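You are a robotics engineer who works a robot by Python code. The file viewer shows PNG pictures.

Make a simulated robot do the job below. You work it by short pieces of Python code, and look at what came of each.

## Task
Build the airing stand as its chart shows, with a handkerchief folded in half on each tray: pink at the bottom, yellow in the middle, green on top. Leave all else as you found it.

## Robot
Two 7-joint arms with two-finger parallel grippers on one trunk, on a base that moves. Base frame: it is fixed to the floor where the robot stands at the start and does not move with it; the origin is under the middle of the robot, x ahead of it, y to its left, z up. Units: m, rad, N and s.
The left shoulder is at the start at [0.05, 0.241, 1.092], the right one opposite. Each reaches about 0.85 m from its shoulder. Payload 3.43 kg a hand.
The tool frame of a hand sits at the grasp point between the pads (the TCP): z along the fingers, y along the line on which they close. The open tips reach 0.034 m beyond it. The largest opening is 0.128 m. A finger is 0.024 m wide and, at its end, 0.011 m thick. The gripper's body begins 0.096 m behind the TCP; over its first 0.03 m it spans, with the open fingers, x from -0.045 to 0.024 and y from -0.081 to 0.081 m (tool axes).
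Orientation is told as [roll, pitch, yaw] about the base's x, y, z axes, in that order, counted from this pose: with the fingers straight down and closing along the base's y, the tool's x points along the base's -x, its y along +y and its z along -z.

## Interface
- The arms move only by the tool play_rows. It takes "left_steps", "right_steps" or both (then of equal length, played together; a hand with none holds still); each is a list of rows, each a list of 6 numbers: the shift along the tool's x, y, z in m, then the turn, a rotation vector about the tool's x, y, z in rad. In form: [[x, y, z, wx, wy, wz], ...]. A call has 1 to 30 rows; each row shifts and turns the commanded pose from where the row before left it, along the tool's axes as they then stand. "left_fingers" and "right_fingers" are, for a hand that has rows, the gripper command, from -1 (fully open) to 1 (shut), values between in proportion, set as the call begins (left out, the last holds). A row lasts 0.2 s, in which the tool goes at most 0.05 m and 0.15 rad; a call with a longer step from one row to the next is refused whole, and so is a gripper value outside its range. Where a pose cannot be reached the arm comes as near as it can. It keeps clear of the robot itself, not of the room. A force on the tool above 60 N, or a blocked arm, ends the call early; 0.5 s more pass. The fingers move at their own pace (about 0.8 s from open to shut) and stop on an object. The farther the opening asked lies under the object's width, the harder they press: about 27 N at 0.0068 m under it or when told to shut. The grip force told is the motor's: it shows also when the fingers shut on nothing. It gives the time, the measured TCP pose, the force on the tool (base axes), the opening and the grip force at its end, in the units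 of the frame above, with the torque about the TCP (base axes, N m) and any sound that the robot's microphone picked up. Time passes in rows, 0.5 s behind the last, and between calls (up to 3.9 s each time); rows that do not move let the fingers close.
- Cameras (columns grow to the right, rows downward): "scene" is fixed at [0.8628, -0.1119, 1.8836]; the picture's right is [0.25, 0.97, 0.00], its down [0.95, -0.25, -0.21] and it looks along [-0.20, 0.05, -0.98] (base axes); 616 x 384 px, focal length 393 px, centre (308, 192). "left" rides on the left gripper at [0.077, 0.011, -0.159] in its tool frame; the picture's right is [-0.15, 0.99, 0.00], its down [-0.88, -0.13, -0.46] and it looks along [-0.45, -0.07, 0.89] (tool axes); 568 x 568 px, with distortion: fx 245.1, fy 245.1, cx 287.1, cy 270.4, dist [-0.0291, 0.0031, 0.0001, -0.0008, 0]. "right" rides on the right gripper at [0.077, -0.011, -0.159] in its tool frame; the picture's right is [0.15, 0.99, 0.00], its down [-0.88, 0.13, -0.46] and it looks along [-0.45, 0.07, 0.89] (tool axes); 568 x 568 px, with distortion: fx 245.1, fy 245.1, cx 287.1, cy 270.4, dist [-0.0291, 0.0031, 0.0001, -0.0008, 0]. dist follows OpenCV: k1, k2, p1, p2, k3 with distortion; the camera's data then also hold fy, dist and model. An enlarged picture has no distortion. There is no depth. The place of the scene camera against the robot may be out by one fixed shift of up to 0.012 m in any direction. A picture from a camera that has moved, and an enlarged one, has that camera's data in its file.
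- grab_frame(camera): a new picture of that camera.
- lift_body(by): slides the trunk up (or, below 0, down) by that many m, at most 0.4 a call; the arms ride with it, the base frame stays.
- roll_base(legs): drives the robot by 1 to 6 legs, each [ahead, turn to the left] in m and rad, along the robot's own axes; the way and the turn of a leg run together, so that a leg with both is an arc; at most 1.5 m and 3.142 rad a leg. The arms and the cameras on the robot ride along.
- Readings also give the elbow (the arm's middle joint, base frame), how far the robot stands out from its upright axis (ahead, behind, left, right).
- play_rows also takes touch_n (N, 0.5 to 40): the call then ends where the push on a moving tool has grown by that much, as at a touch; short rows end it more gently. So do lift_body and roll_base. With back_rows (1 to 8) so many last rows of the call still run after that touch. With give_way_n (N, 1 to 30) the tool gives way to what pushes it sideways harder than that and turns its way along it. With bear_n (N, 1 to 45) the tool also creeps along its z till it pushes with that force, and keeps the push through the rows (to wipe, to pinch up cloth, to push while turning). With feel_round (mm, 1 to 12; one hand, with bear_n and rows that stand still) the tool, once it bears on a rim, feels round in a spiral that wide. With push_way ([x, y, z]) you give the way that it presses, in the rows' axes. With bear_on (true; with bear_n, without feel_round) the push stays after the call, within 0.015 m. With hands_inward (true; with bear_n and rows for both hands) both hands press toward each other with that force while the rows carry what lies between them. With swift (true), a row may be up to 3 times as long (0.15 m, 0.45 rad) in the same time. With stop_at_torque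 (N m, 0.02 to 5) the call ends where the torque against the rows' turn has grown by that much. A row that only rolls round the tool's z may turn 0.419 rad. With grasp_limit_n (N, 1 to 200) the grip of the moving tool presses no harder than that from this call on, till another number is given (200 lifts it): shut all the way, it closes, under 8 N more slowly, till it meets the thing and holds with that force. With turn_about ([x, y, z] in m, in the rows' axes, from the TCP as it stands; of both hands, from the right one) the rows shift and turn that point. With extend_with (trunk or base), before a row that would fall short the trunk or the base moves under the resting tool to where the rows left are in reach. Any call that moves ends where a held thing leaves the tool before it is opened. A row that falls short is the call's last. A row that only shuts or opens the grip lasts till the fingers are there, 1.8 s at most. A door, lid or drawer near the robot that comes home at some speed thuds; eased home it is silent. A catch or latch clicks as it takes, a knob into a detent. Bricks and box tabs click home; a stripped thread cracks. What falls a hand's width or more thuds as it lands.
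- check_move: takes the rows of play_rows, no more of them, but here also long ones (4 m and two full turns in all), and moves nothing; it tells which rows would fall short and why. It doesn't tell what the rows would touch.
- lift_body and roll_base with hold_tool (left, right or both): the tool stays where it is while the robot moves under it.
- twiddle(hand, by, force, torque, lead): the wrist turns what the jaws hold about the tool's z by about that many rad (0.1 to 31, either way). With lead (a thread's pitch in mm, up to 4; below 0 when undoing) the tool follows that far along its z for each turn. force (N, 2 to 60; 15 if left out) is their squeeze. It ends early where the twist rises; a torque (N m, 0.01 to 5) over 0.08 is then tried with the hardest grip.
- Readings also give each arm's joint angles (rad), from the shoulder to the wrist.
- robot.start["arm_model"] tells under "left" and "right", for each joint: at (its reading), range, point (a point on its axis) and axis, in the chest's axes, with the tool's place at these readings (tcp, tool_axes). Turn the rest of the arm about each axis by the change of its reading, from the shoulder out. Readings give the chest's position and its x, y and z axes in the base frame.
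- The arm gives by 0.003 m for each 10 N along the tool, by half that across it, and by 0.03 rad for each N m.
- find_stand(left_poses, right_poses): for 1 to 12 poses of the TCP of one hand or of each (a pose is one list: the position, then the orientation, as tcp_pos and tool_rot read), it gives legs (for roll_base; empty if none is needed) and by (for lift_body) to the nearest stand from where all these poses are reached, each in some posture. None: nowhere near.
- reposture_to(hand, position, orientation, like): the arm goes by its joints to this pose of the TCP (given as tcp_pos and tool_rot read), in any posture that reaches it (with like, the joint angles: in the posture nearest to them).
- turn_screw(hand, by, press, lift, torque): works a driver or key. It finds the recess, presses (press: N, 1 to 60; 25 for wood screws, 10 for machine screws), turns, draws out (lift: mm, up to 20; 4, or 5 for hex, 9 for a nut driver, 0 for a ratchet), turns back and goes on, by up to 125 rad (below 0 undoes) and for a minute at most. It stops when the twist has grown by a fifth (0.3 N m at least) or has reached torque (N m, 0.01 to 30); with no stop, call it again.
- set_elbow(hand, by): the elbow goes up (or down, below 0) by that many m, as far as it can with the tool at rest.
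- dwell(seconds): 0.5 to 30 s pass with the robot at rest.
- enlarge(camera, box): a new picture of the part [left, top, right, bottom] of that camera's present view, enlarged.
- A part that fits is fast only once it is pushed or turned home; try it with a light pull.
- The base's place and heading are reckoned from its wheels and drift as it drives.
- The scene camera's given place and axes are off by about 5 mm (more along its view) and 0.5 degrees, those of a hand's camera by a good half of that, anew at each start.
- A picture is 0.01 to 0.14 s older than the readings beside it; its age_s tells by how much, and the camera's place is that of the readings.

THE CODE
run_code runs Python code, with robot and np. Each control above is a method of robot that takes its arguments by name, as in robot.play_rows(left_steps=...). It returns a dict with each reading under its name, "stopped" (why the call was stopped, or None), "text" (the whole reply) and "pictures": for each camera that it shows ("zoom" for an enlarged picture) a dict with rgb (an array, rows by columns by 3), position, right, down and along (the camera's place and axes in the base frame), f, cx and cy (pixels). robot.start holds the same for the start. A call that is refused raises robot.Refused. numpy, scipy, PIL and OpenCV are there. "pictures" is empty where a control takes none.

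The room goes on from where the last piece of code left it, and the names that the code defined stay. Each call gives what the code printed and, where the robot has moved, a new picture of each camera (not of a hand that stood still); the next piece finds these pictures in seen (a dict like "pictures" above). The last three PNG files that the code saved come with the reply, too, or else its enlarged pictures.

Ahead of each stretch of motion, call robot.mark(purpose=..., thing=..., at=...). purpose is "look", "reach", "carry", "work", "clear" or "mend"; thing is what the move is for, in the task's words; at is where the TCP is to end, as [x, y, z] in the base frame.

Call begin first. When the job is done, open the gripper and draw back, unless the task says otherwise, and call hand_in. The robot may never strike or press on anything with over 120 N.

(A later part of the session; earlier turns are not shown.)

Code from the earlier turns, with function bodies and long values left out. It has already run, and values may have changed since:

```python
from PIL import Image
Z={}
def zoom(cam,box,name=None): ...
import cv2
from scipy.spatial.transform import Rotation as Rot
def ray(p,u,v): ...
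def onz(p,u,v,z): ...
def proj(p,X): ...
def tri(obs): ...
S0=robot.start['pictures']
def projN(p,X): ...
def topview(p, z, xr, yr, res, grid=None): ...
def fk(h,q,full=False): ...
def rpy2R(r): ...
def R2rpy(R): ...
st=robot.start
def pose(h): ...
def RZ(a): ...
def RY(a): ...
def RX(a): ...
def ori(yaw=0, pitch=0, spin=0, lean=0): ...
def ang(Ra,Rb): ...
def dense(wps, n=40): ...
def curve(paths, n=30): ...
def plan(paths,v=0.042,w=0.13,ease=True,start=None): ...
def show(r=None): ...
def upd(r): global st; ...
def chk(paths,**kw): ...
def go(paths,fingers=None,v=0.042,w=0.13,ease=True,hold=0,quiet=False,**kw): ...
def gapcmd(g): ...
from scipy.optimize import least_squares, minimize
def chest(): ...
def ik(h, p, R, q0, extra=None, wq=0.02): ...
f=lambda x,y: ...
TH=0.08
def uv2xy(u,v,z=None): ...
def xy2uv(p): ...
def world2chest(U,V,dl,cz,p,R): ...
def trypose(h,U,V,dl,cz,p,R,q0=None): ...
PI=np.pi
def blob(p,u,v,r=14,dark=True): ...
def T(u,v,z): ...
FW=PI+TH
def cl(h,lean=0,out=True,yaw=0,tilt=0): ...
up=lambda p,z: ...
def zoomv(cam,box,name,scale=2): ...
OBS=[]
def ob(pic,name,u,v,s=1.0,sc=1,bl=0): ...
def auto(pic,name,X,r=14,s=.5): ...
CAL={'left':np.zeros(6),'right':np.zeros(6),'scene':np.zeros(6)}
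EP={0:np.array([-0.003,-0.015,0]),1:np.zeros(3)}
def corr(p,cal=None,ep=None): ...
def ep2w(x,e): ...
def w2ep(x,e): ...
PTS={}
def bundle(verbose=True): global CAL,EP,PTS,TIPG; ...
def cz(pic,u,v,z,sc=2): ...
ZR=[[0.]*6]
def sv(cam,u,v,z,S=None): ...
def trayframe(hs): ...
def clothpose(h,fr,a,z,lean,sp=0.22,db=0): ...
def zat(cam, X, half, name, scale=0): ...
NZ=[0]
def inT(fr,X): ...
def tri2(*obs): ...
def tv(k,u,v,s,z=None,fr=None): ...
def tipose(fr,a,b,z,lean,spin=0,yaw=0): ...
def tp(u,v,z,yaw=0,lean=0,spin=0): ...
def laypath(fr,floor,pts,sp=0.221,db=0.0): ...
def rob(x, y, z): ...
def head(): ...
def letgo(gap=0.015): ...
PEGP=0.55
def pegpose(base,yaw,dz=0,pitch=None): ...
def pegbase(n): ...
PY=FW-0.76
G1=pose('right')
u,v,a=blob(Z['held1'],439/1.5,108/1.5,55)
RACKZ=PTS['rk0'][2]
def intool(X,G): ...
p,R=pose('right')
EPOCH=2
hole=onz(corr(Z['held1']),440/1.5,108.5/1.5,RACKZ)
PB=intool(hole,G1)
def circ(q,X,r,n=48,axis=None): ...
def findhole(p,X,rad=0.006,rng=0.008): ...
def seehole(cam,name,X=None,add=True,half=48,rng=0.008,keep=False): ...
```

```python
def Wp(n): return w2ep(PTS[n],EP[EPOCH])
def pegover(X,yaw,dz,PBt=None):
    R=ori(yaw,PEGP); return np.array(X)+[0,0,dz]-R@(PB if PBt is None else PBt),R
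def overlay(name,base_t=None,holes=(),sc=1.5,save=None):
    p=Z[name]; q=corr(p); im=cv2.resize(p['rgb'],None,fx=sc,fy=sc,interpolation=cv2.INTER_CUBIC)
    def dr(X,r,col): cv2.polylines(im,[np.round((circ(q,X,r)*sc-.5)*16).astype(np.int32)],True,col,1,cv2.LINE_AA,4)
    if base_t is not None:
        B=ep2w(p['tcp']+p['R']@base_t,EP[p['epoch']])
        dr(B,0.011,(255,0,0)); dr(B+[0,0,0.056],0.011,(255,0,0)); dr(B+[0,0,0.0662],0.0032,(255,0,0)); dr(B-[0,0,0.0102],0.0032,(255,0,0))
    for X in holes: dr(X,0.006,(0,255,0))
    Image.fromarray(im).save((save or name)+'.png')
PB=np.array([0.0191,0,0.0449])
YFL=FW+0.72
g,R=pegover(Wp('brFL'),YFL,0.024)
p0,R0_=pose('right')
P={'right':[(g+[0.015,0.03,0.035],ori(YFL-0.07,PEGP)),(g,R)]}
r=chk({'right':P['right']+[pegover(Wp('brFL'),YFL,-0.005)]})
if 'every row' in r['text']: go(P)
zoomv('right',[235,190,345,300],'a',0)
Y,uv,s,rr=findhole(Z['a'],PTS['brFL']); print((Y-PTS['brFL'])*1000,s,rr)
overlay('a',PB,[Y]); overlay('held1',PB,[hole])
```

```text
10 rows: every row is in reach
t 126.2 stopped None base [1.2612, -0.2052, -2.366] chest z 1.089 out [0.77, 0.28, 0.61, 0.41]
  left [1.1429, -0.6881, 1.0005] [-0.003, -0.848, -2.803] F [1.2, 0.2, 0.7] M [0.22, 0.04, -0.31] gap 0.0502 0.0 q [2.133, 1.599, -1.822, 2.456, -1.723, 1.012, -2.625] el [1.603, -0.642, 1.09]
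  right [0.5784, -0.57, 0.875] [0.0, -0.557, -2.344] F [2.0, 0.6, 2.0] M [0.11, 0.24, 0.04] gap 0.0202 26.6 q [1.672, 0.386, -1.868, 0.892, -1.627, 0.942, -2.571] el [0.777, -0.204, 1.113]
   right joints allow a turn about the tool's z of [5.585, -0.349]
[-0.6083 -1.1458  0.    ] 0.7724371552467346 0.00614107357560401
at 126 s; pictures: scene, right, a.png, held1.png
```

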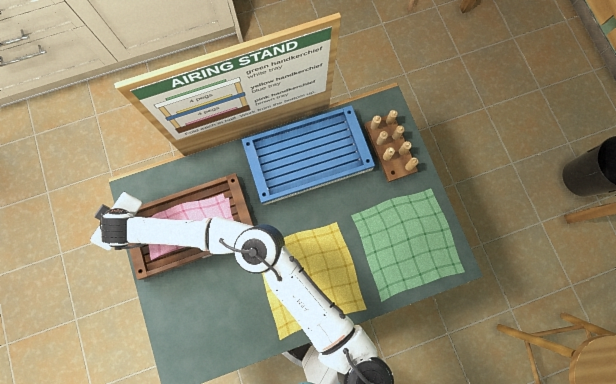

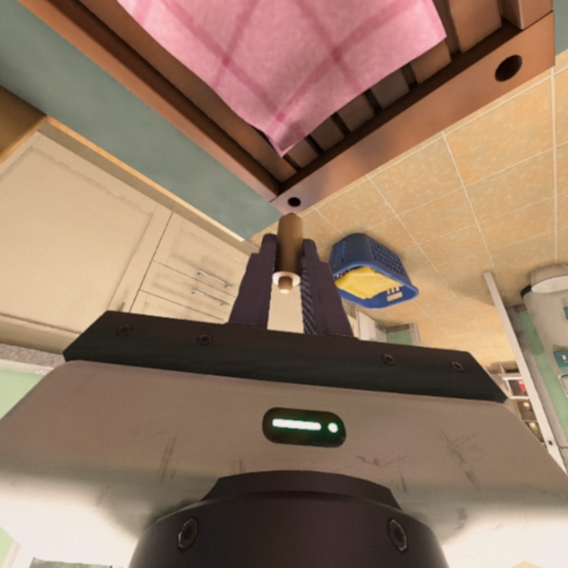

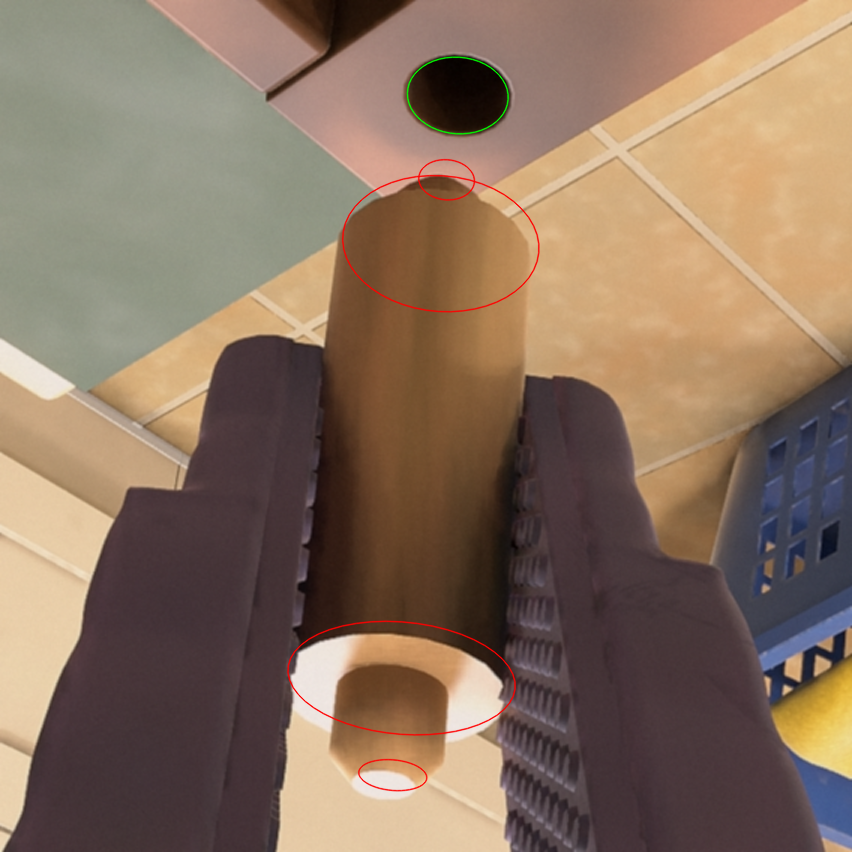

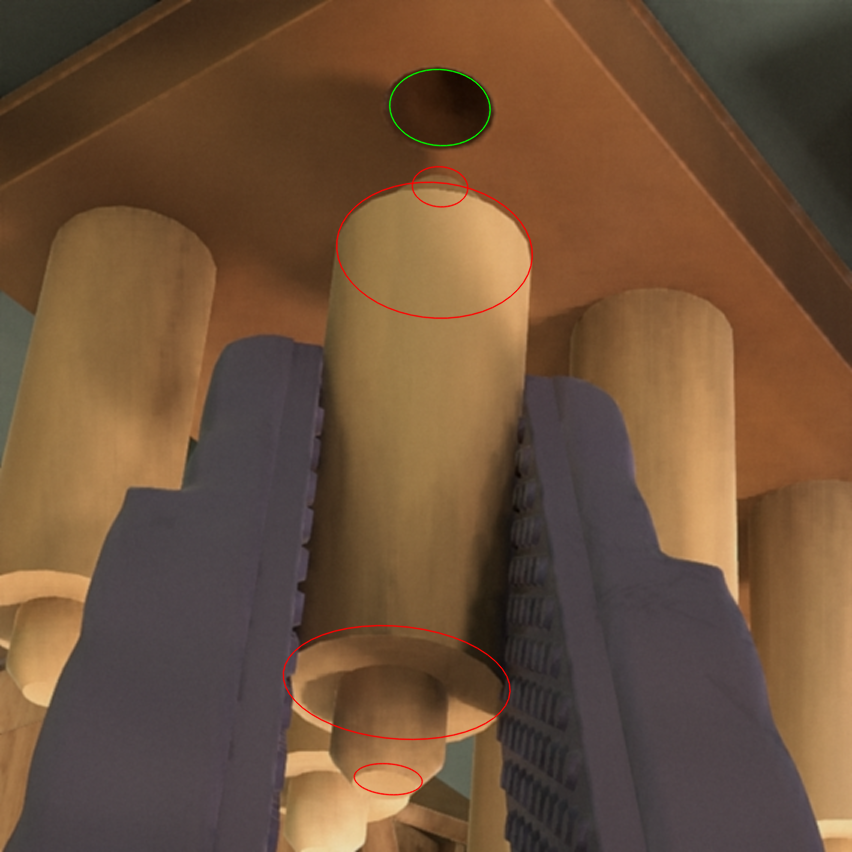

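```python
def camM(p): return np.array(p['position'],float), np.array([p['right'],p['down'],p['along']],float).T
# camera in tool, averaged over pictures with readings taken at rest
CT={}
for h in ['left','right']:
    ts=[];Rs=[]
    for i in range(6):
        r=robot.grab_frame(camera=h); c,A=camM(r['pictures'][h])
        if i==0: print([k for k in r if k!='pictures'])
        if h+'_tcp_pos' in r:
            R=rpy2R(r[h+'_tool_rot']); ts.append(R.T@(c-r[h+'_tcp_pos'])); Rs.append(R.T@A)
    print(np.array(ts))
for k in Z:
    p=Z[k]
    if p.get('cam')=='right' and 'tcp' in p:
        c,A=camM(p); print(k,p['R'].T@(c-p['tcp']),Rot.from_matrix(p['R'].T@A).as_rotvec())
for h in ['left','right']:
    c,A=camM(S0[h]); R=rpy2R(robot.start[h+'_tool_rot']); print(h,R.T@(c-robot.start[h+'_tcp_pos']),Rot.from_matrix(R.T@A).as_rotvec())
```

```text
['stopped', 'text', 'taken']
[]
['stopped', 'text', 'taken']
[]
p5R [ 0.0776 -0.011  -0.1601] [-0.3891 -0.3355  1.3954]
p5Rh [ 0.0776 -0.011  -0.1601] [-0.3891 -0.3355  1.3954]
aR [ 0.0777 -0.0113 -0.1603] [-0.3906 -0.3349  1.3953]
bR [ 0.0777 -0.0113 -0.1603] [-0.3906 -0.3349  1.3953]
z1 [ 0.0777 -0.0113 -0.1598] [-0.3911 -0.3351  1.3963]
z2 [ 0.0777 -0.0113 -0.1598] [-0.3911 -0.3351  1.3963]
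z5 [ 0.0777 -0.0113 -0.1598] [-0.3911 -0.3351  1.3963]
z6 [ 0.0777 -0.0113 -0.1598] [-0.3911 -0.3351  1.3963]
z7 [ 0.0771 -0.0109 -0.1603] [-0.3886 -0.3354  1.3954]
cR [ 0.0776 -0.0104 -0.1599] [-0.3889 -0.335   1.3958]
cR2 [ 0.0777 -0.0098 -0.1595] [-0.3894 -0.3349  1.3956]
z10 [ 0.0766 -0.0105 -0.1601] [-0.3905 -0.3361  1.3957]
z11 [ 0.0766 -0.0105 -0.1601] [-0.3905 -0.3361  1.3957]
g1R [ 0.0766 -0.0105 -0.1601] [-0.3905 -0.3361  1.3957]
a [ 0.0757 -0.011  -0.1598] [-0.3892 -0.3372  1.395 ]
g2R [ 0.0768 -0.0107 -0.1601] [-0.3912 -0.3364  1.395 ]
z12 [ 0.0768 -0.0107 -0.1601] [-0.3912 -0.3364  1.395 ]
held0 [ 0.0765 -0.0108 -0.1602] [-0.3907 -0.3344  1.3955]
held1 [ 0.0768 -0.0109 -0.16  ] [-0.3916 -0.3359  1.3947]
z14 [ 0.0764 -0.0109 -0.1598] [-0.3919 -0.3364  1.395 ]
z15 [ 0.0764 -0.0109 -0.1598] [-0.3919 -0.3364  1.395 ]
z16 [ 0.0764 -0.0109 -0.1598] [-0.3919 -0.3364  1.395 ]
z17 [ 0.0764 -0.0109 -0.1598] [-0.3919 -0.3364  1.395 ]
left [ 0.077   0.0118 -0.1593] [-0.3496 -0.4052  1.6826]
right [ 0.0772 -0.012  -0.1603] [-0.3879 -0.3356  1.3945]
at 126 s; pictures: none, as the robot has not moved
```

```python
p=Z['held1']; q=corr(p); c,A=camM(q)
BCAM=A.T@(ep2w(p['tcp']+p['R']@(PB+[-0.0008,-0.0002,0]),EP[p['epoch']])-c)
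def pegB(name,bc=None):
    c,A=camM(corr(Z[name])); return c+A@(BCAM if bc is None else bc)
def overlay(name,B=None,holes=(),sc=1.5,save=None):
    p=Z[name]; q=corr(p); im=cv2.resize(p['rgb'],None,fx=sc,fy=sc,interpolation=cv2.INTER_CUBIC)
    def dr(X,r,col): cv2.polylines(im,[np.round((circ(q,X,r)*sc-.5)*16).astype(np.int32)],True,col,1,cv2.LINE_AA,4)
    if B is not None:
        dr(B,0.011,(255,0,0)); dr(B+[0,0,0.056],0.011,(255,0,0)); dr(B+[0,0,0.0662],0.0032,(255,0,0))
    for X in holes: dr(X,0.006,(0,255,0))
    Image.fromarray(im).save((save or name)+'.png')
def rel(h,ds):
    R=pose(h)[1]; return [list(map(float,R.T@np.array(d,float)))+[0.,0.,0.] for d in ds]
B=pegB('a'); d=Y-B; print('to go',d)
overlay('a',B,[Y],save='before')
robot.mark(purpose='work',thing='first peg into the brown tray',at=list(pose('right')[0]+d))
rows=rel('right',[[d[0]*.6,d[1]*.6,-0.005],[d[0]*.4,d[1]*.4,-0.005]]+[[0,0,(d[2]+0.010-0.003)/5]]*5)
upd(robot.play_rows(right_steps=rows,touch_n=12)); show(); print(st['text'][:300])
zoomv('right',[235,190,345,300],'b',0); B=pegB('b'); print('base - hole',(B-Y)*1000); overlay('b',B,[Y])
```

```text
to go [ 0.0017 -0.     -0.025 ]
t 127.9 stopped None base [1.2613, -0.2052, -2.366] chest z 1.0891 out [0.77, 0.28, 0.61, 0.41]
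  left [1.1434, -0.6877, 1.0009] [-0.004, -0.85, -2.805] F [0.9, 0.4, 0.4] M [0.16, -0.04, -0.34] gap 0.0502 0.1 q [2.133, 1.599, -1.822, 2.456, -1.723, 1.012, -2.625] el [1.603, -0.642, 1.091]
  right [0.5804, -0.5697, 0.8508] [-0.002, -0.559, -2.344] F [2.4, 2.1, 8.7] M [0.15, 0.14, 0.18] gap 0.0202 26.9 q [1.632, 0.382, -1.88, 0.894, -1.651, 0.901, -2.548] el [0.777, -0.205, 1.101]
   right joints allow a turn about the tool's z of [5.585, -0.349]
clock: 127.9
left_tcp_pos: [1.1434, -0.6877, 1.0009]
left_tool_rot: [-0.004, -0.85, -2.805]
left_contact_force: [0.9, 0.4, 0.4]
left_moment: [0.16, -0.04, -0.34]
left_finger_gap: 0.0502
left_finger_force: 0.1
left_joint angles: [2.133, 1.599, -1.822, 2.456, -1.723, 1.012, -2.625]
left_elbow: [1.603,
base - hole [0.4319 0.2623 0.6336]
at 128 s; pictures: scene, right, before.png, b.png
```

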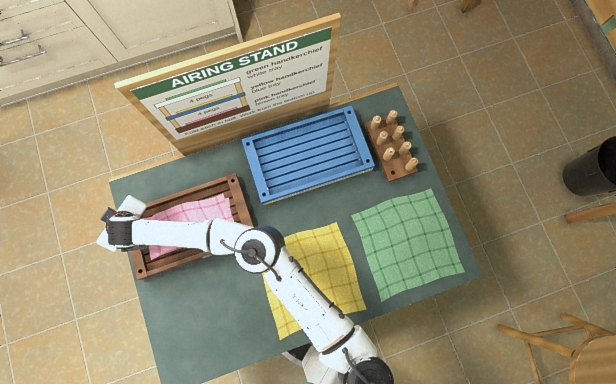

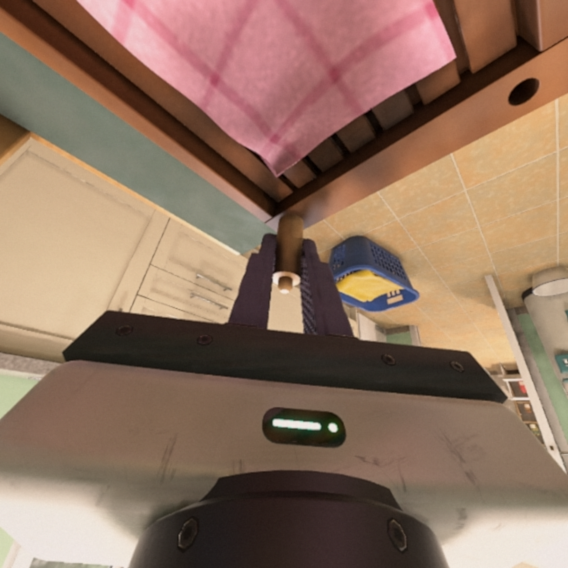

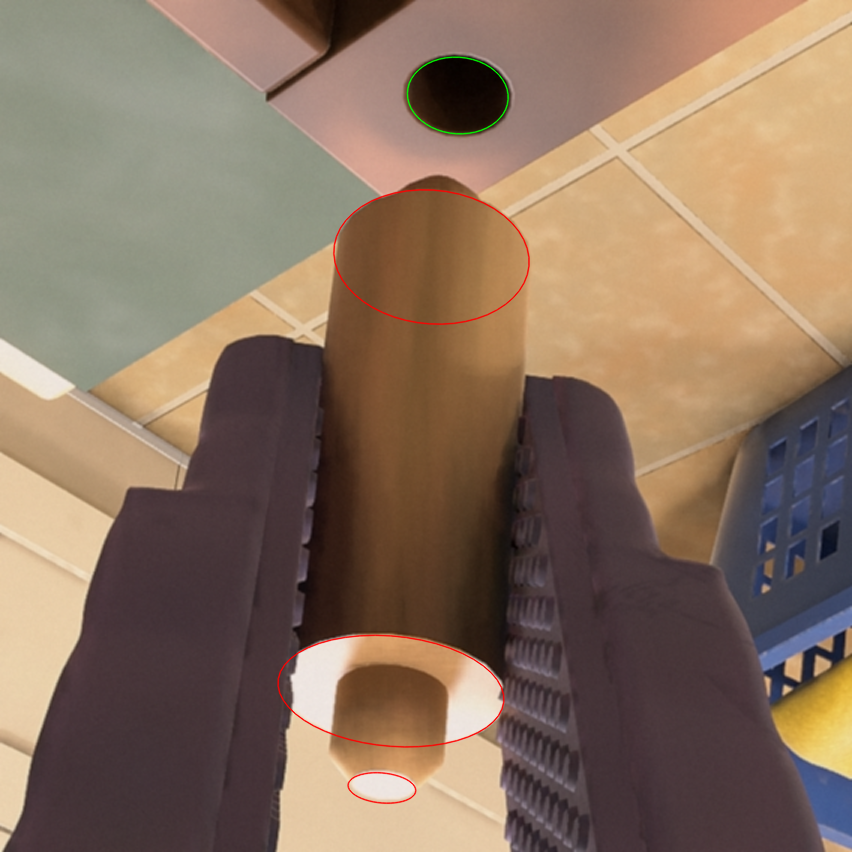

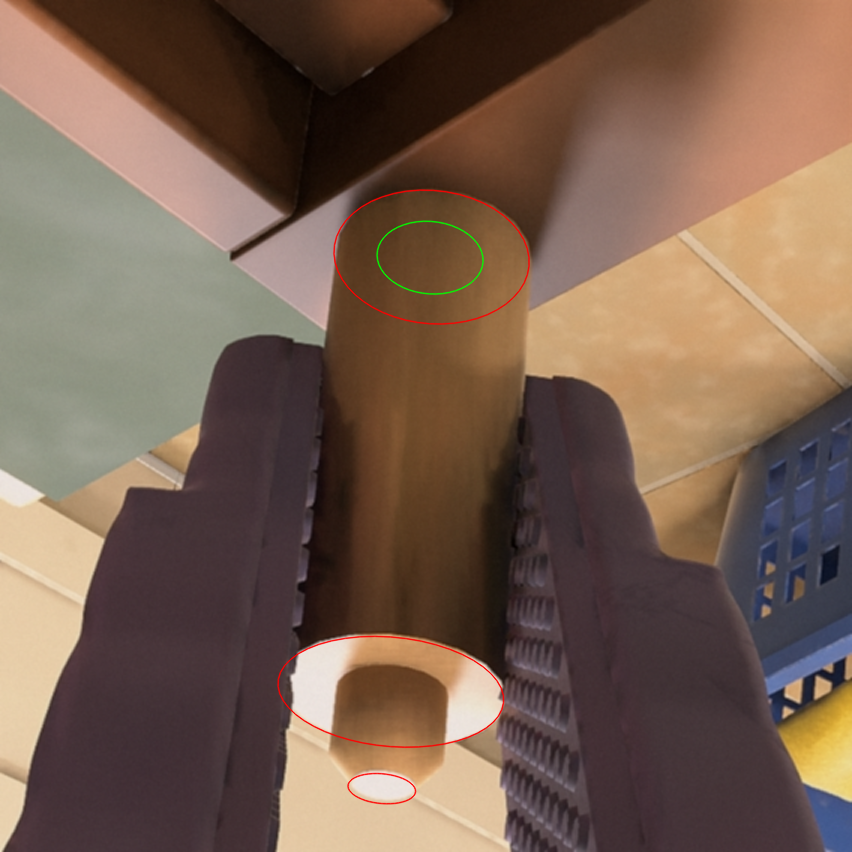

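```python
upd(robot.play_rows(right_steps=rel('right',[[0,0,-0.002]]*3)+ZR*2)); show()
zoomv('right',[235,190,345,300],'b',0); B=pegB('b'); print('base - hole',(B-Y)*1000); overlay('b',B,[Y])
p=zat('left',PTS['brFL']+[0,0,0.02],48,'side',1.5)
```

```text
t 129.0 stopped None base [1.2613, -0.2052, -2.366] chest z 1.089 out [0.77, 0.28, 0.62, 0.41]
  left [1.1442, -0.6873, 1.0009] [-0.004, -0.85, -2.803] F [0.9, 0.2, 0.3] M [0.2, -0.04, -0.32] gap 0.0502 0.0 q [2.133, 1.599, -1.824, 2.456, -1.724, 1.012, -2.625] el [1.603, -0.642, 1.09]
  right [0.5802, -0.5698, 0.8508] [0.002, -0.557, -2.339] F [3.1, 3.3, 17.1] M [0.29, 0.12, 0.12] gap 0.0202 26.9 q [1.627, 0.38, -1.871, 0.88, -1.642, 0.902, -2.569] el [0.777, -0.206, 1.099]
   left_mean force [0.92, 0.24, 0.32]
   right_mean force [3.17, 3.32, 16.78]
   right joints allow a turn about the tool's z of [5.585, -0.349]
base - hole [0.3127 0.1453 0.6703]
at 129 s; pictures: scene, b.png, side.png
```

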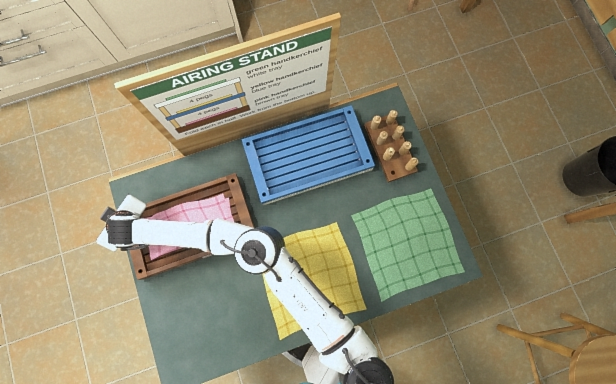

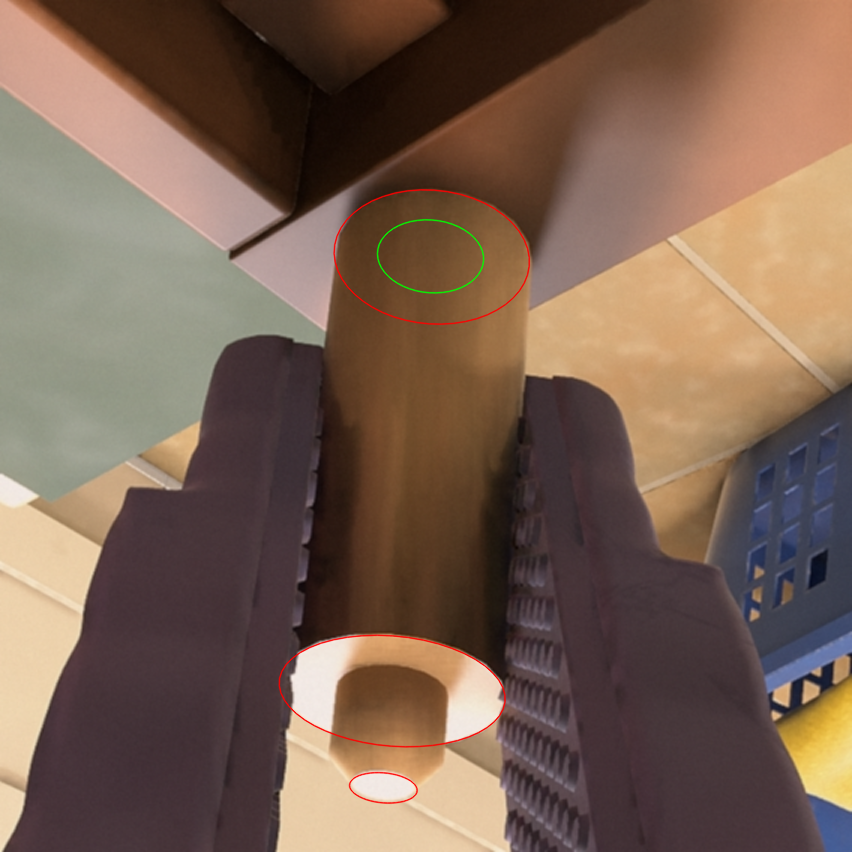

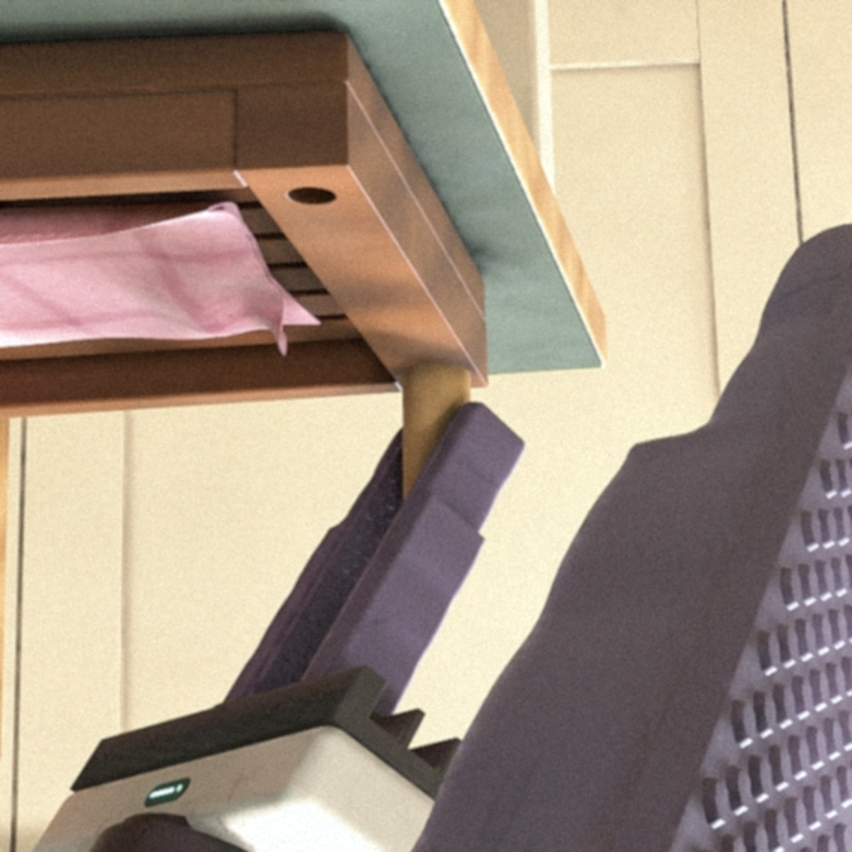

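```python
upd(robot.play_rows(right_steps=rel('right',[[0,0,-0.003]]*4)+ZR*2)); show()
zoomv('right',[235,190,345,300],'b',0); B=pegB('b'); print('base - hole',(B-Y)*1000); overlay('b',B,[Y])
print([l for l in st['text'].split('\n') if 'sound' in l.lower() or 'click' in l.lower()])
```

```text
t 130.3 stopped None base [1.2612, -0.2052, -2.366] chest z 1.089 out [0.77, 0.28, 0.62, 0.41]
  left [1.1452, -0.6867, 1.0015] [-0.002, -0.852, -2.805] F [0.8, 0.3, 0.1] M [0.26, -0.05, -0.27] gap 0.0502 0.1 q [2.133, 1.599, -1.824, 2.456, -1.724, 1.012, -2.625] el [1.603, -0.642, 1.09]
  right [0.5798, -0.5704, 0.8484] [0.002, -0.574, -2.339] F [5.0, 5.3, 28.4] M [0.28, 0.36, 0.05] gap 0.0202 27.5 q [1.62, 0.386, -1.876, 0.89, -1.662, 0.876, -2.552] el [0.776, -0.205, 1.097]
   left_mean force [0.84, 0.35, 0.06]
   right_mean force [5.07, 5.49, 28.42]
   right joints allow a turn about the tool's z of [5.585, -0.349]
base - hole [-0.7858 -1.2046 -1.5062]
[]
at 130 s; pictures: scene, b.png
```

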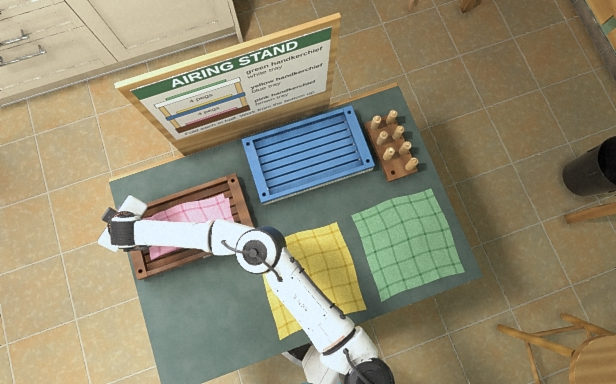

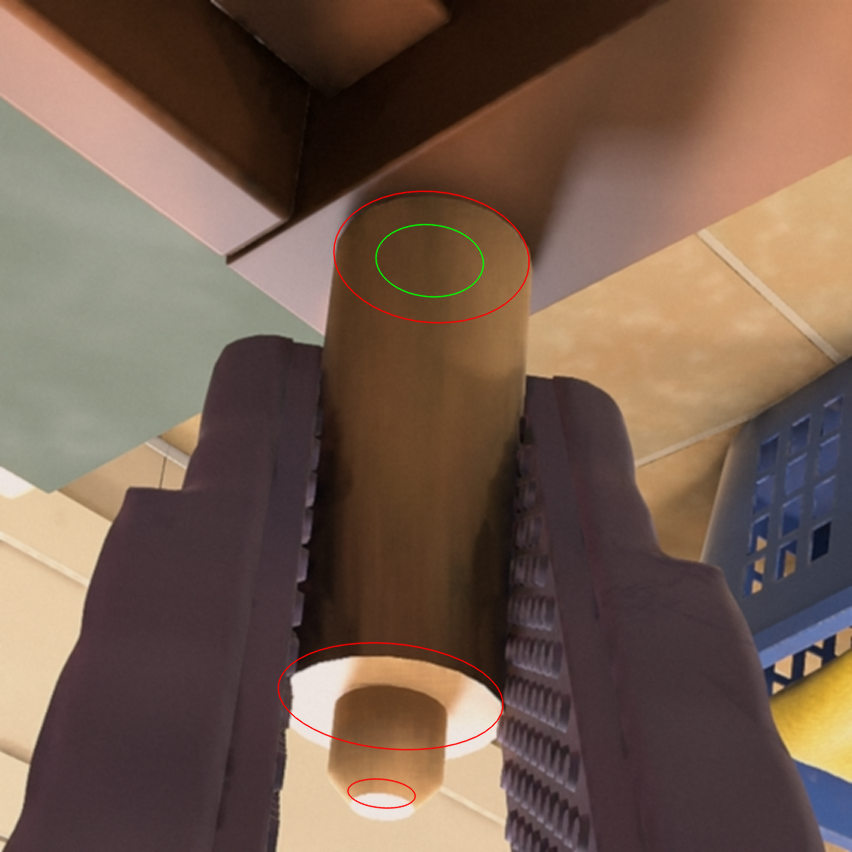

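```python
from scipy.ndimage import map_coordinates as mc
def fitpeg(name,B0,rng=0.003):
    p=Z[name]; q=corr(p); g=cv2.GaussianBlur(p['rgb'].astype(np.float32),(0,0),1.0)
    f=np.array(q['along'])*[1,1,0]; f/=np.linalg.norm(f); l=np.cross([0,0,1],f)
    def arc(X,r,a0,a1,n):
        t=np.linspace(a0,a1,n); u,v=projN(q,X+r*(np.outer(np.cos(t),-f)+np.outer(np.sin(t),l))); return np.array([v-.5,u-.5])
    def sc(d):
        B=B0+f*d[0]+l*d[1]; s=0
        for dz,r,a,n in [(0,0.011,1.2,24),(0.0562,0.011,1.0,24),(0.0664,0.0032,PI,16)]:
            i=arc(B+[0,0,dz],r-0.0003,-a,a,n); o=arc(B+[0,0,dz],r+0.0003,-a,a,n)
            s+=np.sqrt(np.sqrt(sum((mc(g[...,c],i,order=1,mode='nearest')-mc(g[...,c],o,order=1,mode='nearest'))**2 for c in range(3)))).sum()
        return s
    best=max((sc([x,y]),x,y) for x in np.arange(-rng,rng+1e-9,0.0002) for y in np.arange(-0.0016,0.00161,0.0004))
    return B0+f*best[1]+l*best[2],np.array(best[1:])*1000
print('test',fitpeg('a',pegB('a'))[1])
def release_to(nxt,gap=0.036):
    # open, draw back along the fingers, then follow nxt
    upd(robot.play_rows(right_steps=ZR,right_fingers=gapcmd(gap)))
    p,R=pose('right')
    return [(p-R[:,2]*0.04+[0,0,0.008],R),(p-R[:,2]*0.065+[0,0,0.035],R)]+nxt
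def topeg(n):
    g,R=pegpose(pegbase(n),PY)
    return [(g-R[:,2]*0.085+[0,0,0.04],ori(PY+0.1,PEGP)),(g-R[:,2]*0.045+[0,0,0.004],R),(g,R)]
def grabpeg(n):
    global BCAM
    upd(robot.play_rows(right_steps=ZR,right_fingers=1))
    print('grip',st['right_finger_gap'],st['right_finger_force'],st['right_contact_force'])
    zoomv('right',[235,190,345,300],'held',0)
    B0=ep2w(pegbase(n),EP[EPOCH]); B,d=fitpeg('held',B0); print('fit',d)
    c,A=camM(corr(Z['held'])); BCAM=A.T@(B-c); overlay('held',B)
    return intool(w2ep(B,EP[EPOCH]),pose('right'))
robot.mark(purpose='clear',thing='first peg',at=list(pose('right')[0]+[0.02,0.02,0.08]))
upd(robot.play_rows(right_steps=rel('right',[[0.0005,0.0005,0.009],[0,0,0.008]]))); print(st['right_contact_force'],st['right_tcp_pos'])
P={'right':release_to(topeg('01'))}
r=chk(P)
robot.mark(purpose='reach',thing='second peg',at=list(P['right'][-1][0]))
if 'every row' in r['text']: go(P)
zoomv('right',[235,190,345,300],'a',0); B0=ep2w(pegbase('01'),EP[EPOCH]); B,d=fitpeg('a',B0); print(d); overlay('a',B)
zoomv('scene',[105,165,275,290],'cS',2);
```

```text
test [-0.6 -0. ]
[-0.5, -1.5, 5.6] [0.5798, -0.5703, 0.8486]
24 rows: every row is in reach
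t 138.3 stopped None base [1.2612, -0.2052, -2.366] chest z 1.0887 out [0.47, 0.28, 0.61, 0.78]
  left [1.1429, -0.6881, 1.0005] [-0.003, -0.848, -2.803] F [1.7, 1.0, 0.2] M [0.28, 0.04, -0.24] gap 0.0502 0.0 q [2.133, 1.599, -1.822, 2.456, -1.723, 1.012, -2.627] el [1.603, -0.642, 1.09]
  right [0.5837, 0.1752, 0.8257] [-0.002, -0.552, 2.457] F [-0.1, -0.2, 2.6] M [0.03, -0.25, 0.08] gap 0.0362 0.0 q [2.063, 2.131, -1.981, 1.777, -2.323, 1.417, -1.965] el [0.955, 0.215, 1.011]
   right joints allow a turn about the tool's z of [5.411, -1.222]
[ 0.2 -0. ]
at 138 s; pictures: scene, right, a.png, cS.png
```

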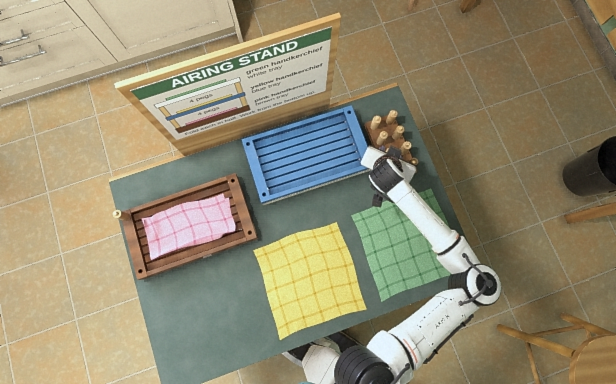

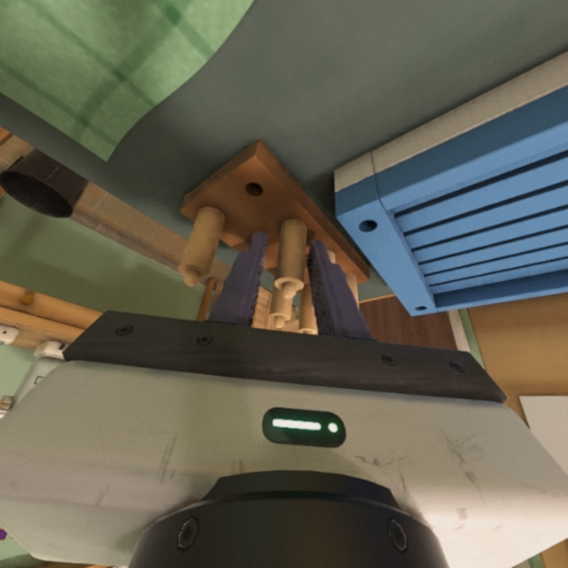

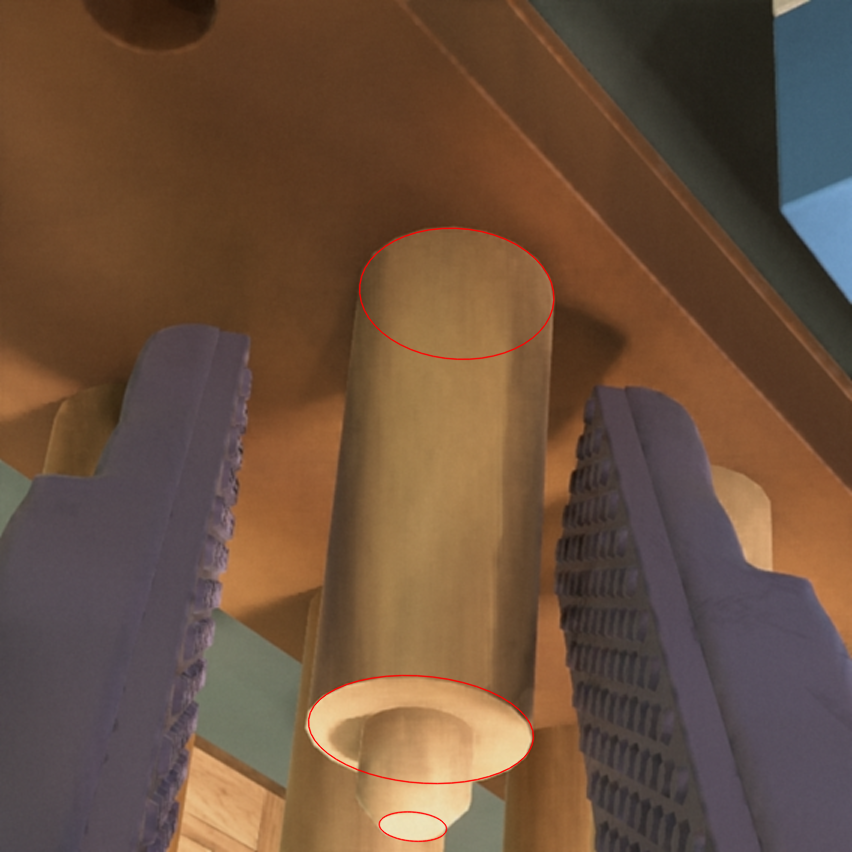

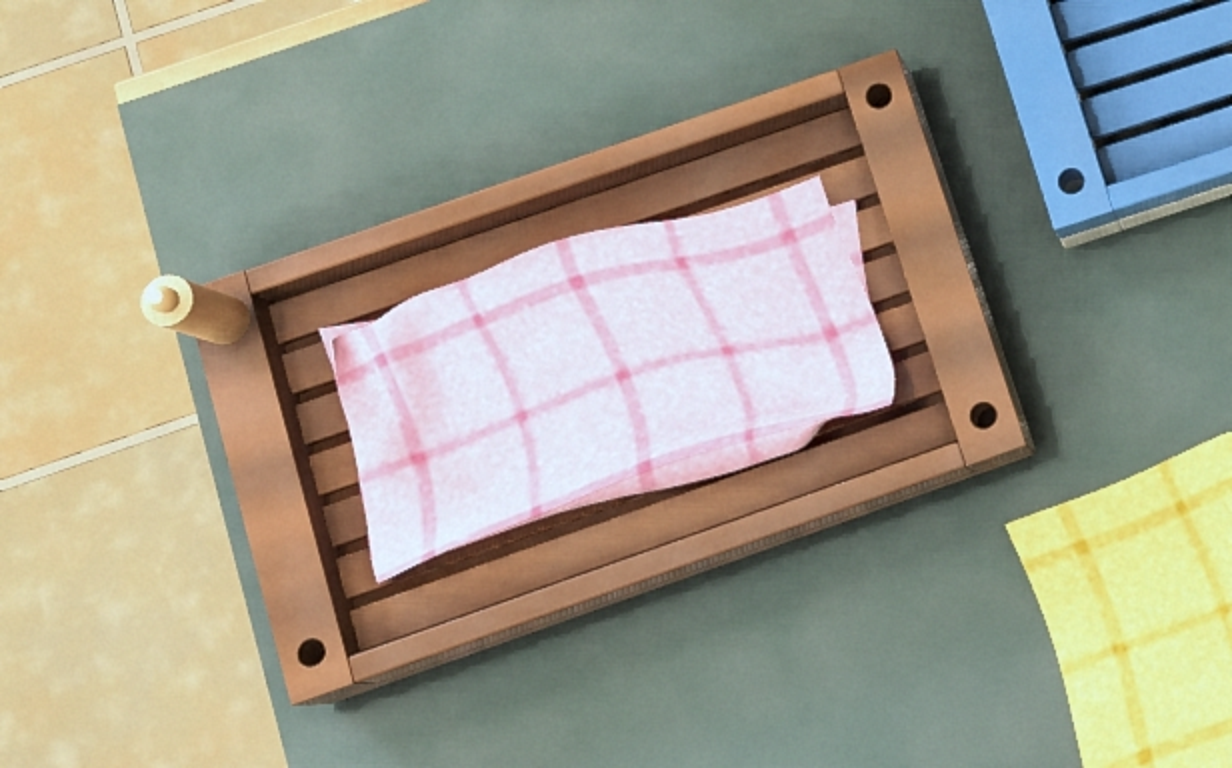

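```python
CMD={'left':None,'right':None}
_play=robot.play_rows
def play(**a):
    r=upd(_play(**a))
    for h in ['left','right']:
        if h+'_steps' in a:
            if CMD[h] is None or r['stopped'] or 'bear_n' in a or 'give_way_n' in a: CMD[h]=None; continue
            p,R=CMD[h]
            for row in a[h+'_steps']: p=p+R@np.array(row[:3]); R=R@Rot.from_rotvec(row[3:]).as_matrix()
            CMD[h]=(p,R)
    return r
def sync(*hs):
    for h in hs or ['left','right']: CMD[h]=pose(h)
def go(paths,fingers=None,v=0.042,w=0.13,ease=True,hold=0,quiet=False,**kw):
    rows=plan(paths,v,w,ease,start={h:CMD[h] for h in paths if CMD[h] is not None})
    for h in rows: rows[h]+= [[0.]*6]*hold
    n=len(next(iter(rows.values())))
    k=int(np.ceil(n/30)); m=int(np.ceil(n/k))
    for i in range(0,n,m):
        a={h+'_steps':rows[h][i:i+m] for h in rows}
        if i==0 and fingers: a.update({h+'_fingers':fingers[h] for h in fingers})
        r=play(**a,**kw)
        if r['stopped']: break
    if not r['stopped']:
        for h in paths:
            e=(pose(h)[0]-paths[h][-1][0])*1000
            if np.linalg.norm(e)>1.5: print('  end off by',h,e.round(1),'mm')
    if not quiet: show()
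    return r
def release_to(nxt,gap=0.036):
    play(right_steps=ZR,right_fingers=gapcmd(gap))
    p,R=pose('right')
    return [(p-R[:,2]*0.04+[0,0,0.008],R),(p-R[:,2]*0.065+[0,0,0.035],R)]+nxt
def grabpeg(n):
    global BCAM
    play(right_steps=ZR,right_fingers=1)
    print('grip',st['right_finger_gap'],st['right_finger_force'],st['right_contact_force'])
    zoomv('right',[235,190,345,300],'held',0)
    B0=ep2w(pegbase(n),EP[EPOCH]); B,d=fitpeg('held',B0); print('fit',d)
    c,A=camM(corr(Z['held'])); BCAM=A.T@(B-c); overlay('held',B)
    return intool(w2ep(B,EP[EPOCH]),pose('right'))
def carrypeg(X,yaw,PBt,top):
    p,R=pose('right'); g,Rg=pegover(X,yaw,0.022,PBt)
    zc=max(top+0.02+0.058,g[2]+0.02)
    d=(g-p)*[1,1,0]; d/=np.linalg.norm(d)
    a=up(p+d*0.06+RZ(TH)@np.array([0.025,0,0]),min(zc,0.935)); b=up(g-d*0.06+RZ(TH)@np.array([0.01,0,0]),zc)
    return {'right':[(p+[0,0,0.022],R),(a,ori(PY+0.12,PEGP)),(b,ori(yaw-0.1,PEGP)),(g,Rg)]}
def lookhole(X):
    zoomv('right',[235,190,345,300],'a',0)
    Y,uv,s,rr=findhole(Z['a'],X,rng=0.006); B,dd=fitpeg('a',pegB('a'),0.0016)
    print('hole',((Y-X)*1000).round(1),round(s,2),round(rr*1000,2),'refit',dd,'to go',((Y-B)*1000).round(1))
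    overlay('a',B,[Y],save='before'); return Y,Y-B,(s>0.25 and 0.0053<rr<0.0067)
def insert(Y,d,press=0.005):
    rows=rel('right',[[d[0]*.6,d[1]*.6,-0.005],[d[0]*.4,d[1]*.4,-0.004]]+[[0,0,(d[2]+0.009-press)/4]]*4)
    play(right_steps=rows,touch_n=15)
    zoomv('right',[235,190,345,300],'b',0); B=pegB('b'); e=(B-Y)*1000
    print('stopped',st['stopped'],'F',st['right_contact_force'],'base - hole',e.round(1)); overlay('b',B,[Y],save='after')
    return e
sync('right')
go({'right':[pegpose(pegbase('01'),PY)]},quiet=True)
PB=grabpeg('01'); print(PB)
P=carrypeg(Wp('brFR'),FW+0.22,PB,0.81)
r=chk(P)
robot.mark(purpose='carry',thing='second peg',at=list(P['right'][-1][0]-[0,0,0.022]))
if 'every row' in r['text'] and 0.018<st['right_finger_gap']<0.023:
    go(P,v=0.036); Y,d,ok=lookhole(PTS['brFR'])
```

```text
grip 0.0202 26.8 [-1.4, -1.7, 2.1]
fit [0.  0.4]
[0.0173 0.0002 0.0446]
13 rows: every row is in reach
t 143.2 stopped None base [1.2613, -0.2052, -2.366] chest z 1.0886 out [0.58, 0.28, 0.61, 0.59]
  left [1.1429, -0.688, 1.0006] [-0.003, -0.848, -2.805] F [1.7, 1.2, -0.4] M [0.21, 0.08, -0.21] gap 0.0502 0.1 q [2.135, 1.597, -1.822, 2.456, -1.721, 1.014, -2.625] el [1.603, -0.642, 1.09]
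  right [0.5515, -0.2655, 0.8718] [0.004, -0.546, -2.841] F [0.5, 1.8, 2.2] M [-0.13, -0.01, 0.47] gap 0.0202 27.2 q [1.934, 1.213, -2.068, 1.761, -1.974, 1.121, -2.0] el [0.77, 0.05, 1.124]
   right joints allow a turn about the tool's z of [5.061, -1.047]
hole [-0.3 -0.4  0. ] 0.67 5.97 refit [ 0.4 -0.4] to go [ -0.3  -0.5 -22.3]
at 143 s; pictures: scene, right, held.png, before.png
```

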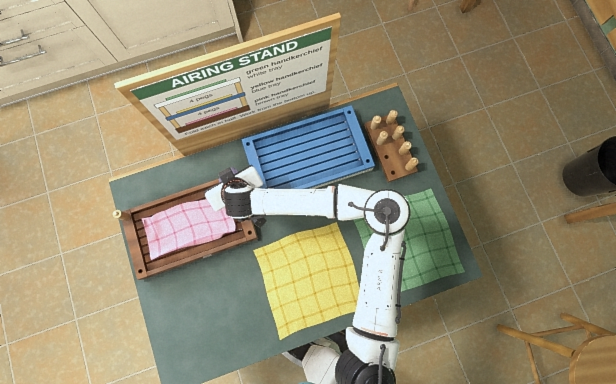

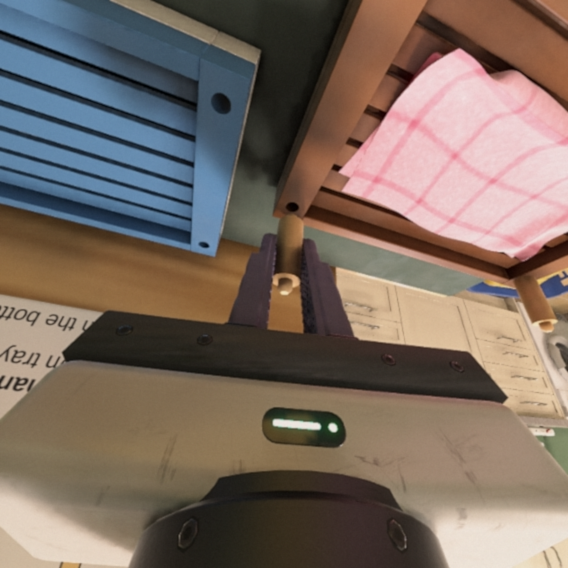

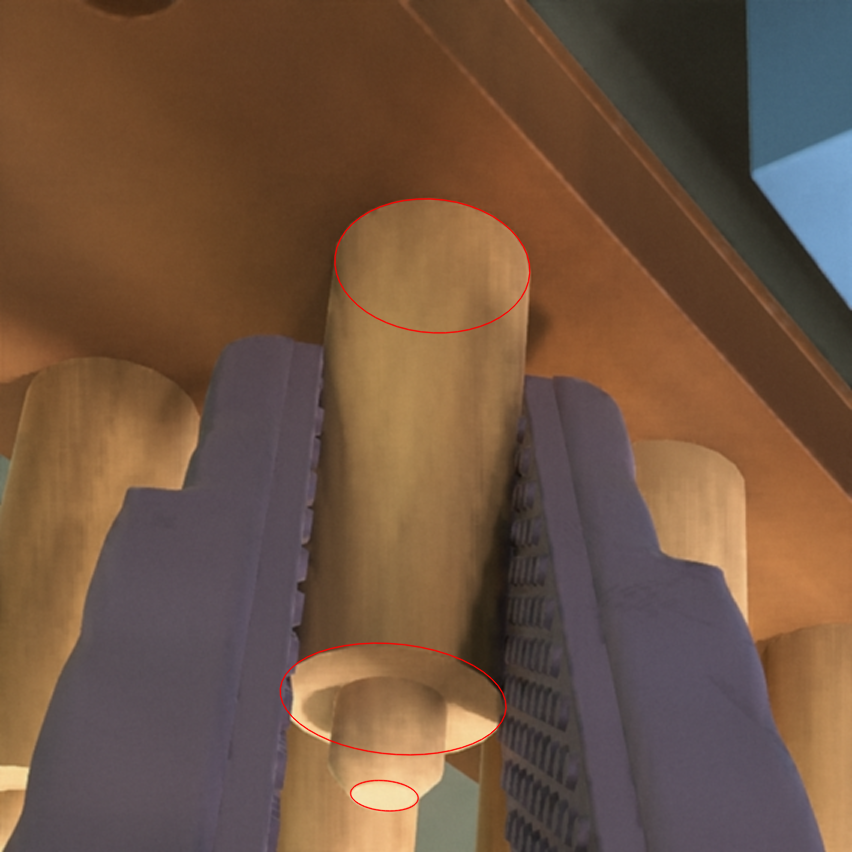

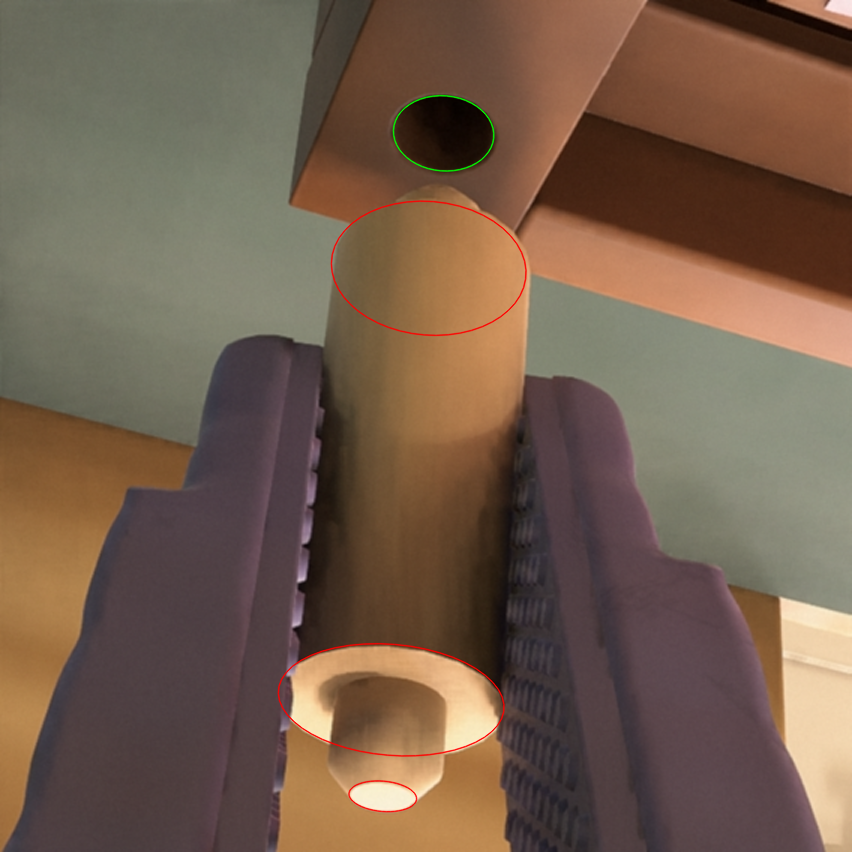

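```python
def cycle(Y,d,name,nxt,nname,X,yaw,top):
    robot.mark(purpose='work',thing=name+' into its hole',at=list(pose('right')[0]+d))
    e=insert(Y,d,0.004)
    if abs(e[2])>1.6 or np.hypot(e[0],e[1])>2.0: print('NOT SEATED'); return None
    if nxt is None: return True
    robot.mark(purpose='clear',thing=name,at=list(pose('right')[0]-pose('right')[1][:,2]*0.06))
    P={'right':release_to(topeg(nxt))}
    if CMD['right'] is None: sync('right')
    r=chk(P)
    if 'every row' not in r['text']: return None
    robot.mark(purpose='reach',thing=nname,at=list(P['right'][-1][0]))
    go(P,quiet=True)
    if st['stopped']: show(); return None
    zoomv('right',[235,190,345,300],'a',0); B0=ep2w(pegbase(nxt),EP[EPOCH]); B,dd=fitpeg('a',B0); t=intool(w2ep(B,EP[EPOCH]),pose('right')); print('peg at',dd,t)
    if abs(t[1])>0.002 or abs(t[0]-0.0178)>0.004: overlay('a',B); return None
    PB=grabpeg(nxt)
    P=carrypeg(w2ep(X,EP[EPOCH]),yaw,PB,top)
    r=chk(P)
    if 'every row' not in r['text'] or not 0.018<st['right_finger_gap']<0.023: return None
    robot.mark(purpose='carry',thing=nname,at=list(P['right'][-1][0]-[0,0,0.022]))
    go(P,v=0.036); return lookhole(X)
res=cycle(Y,d,'second peg','02','third peg',PTS['brNL'],FW+0.8,0.869)
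```

```text
stopped None F [2.0, 1.0, 8.3] base - hole [-0.2 -0.8  0.2]
17 rows: every row is in reach
peg at [ 0.6 -0.4] [ 0.0163 -0.001   0.045 ]
grip 0.0202 26.8 [0.4, -0.2, 2.6]
fit [0.6 0.4]
22 rows: every row is in reach
  end off by right [1.2 0.2 2.1] mm
t 156.5 stopped None base [1.2612, -0.2052, -2.366] chest z 1.0879 out [0.65, 0.28, 0.61, 0.44]
  left [1.1429, -0.688, 1.0006] [-0.003, -0.848, -2.803] F [2.1, 1.2, -1.0] M [0.1, 0.25, -0.18] gap 0.0502 0.0 q [2.135, 1.597, -1.82, 2.454, -1.719, 1.016, -2.627] el [1.603, -0.642, 1.09]
  right [0.7364, -0.5515, 0.8736] [0.011, -0.553, -2.267] F [1.3, 0.0, 2.8] M [0.15, 0.14, 0.09] gap 0.0202 27.5 q [1.789, 0.506, -1.918, 1.59, -1.883, 1.03, -2.018] el [0.766, -0.166, 1.142]
   right joints allow a turn about the tool's z of [5.76, -1.047]
hole [-0.6 -0.8  0. ] 0.77 6.09 refit [-0.6 -0.4] to go [ -1.   -0.9 -24.3]
at 156 s; pictures: scene, right, after.png, held.png, before.png
```

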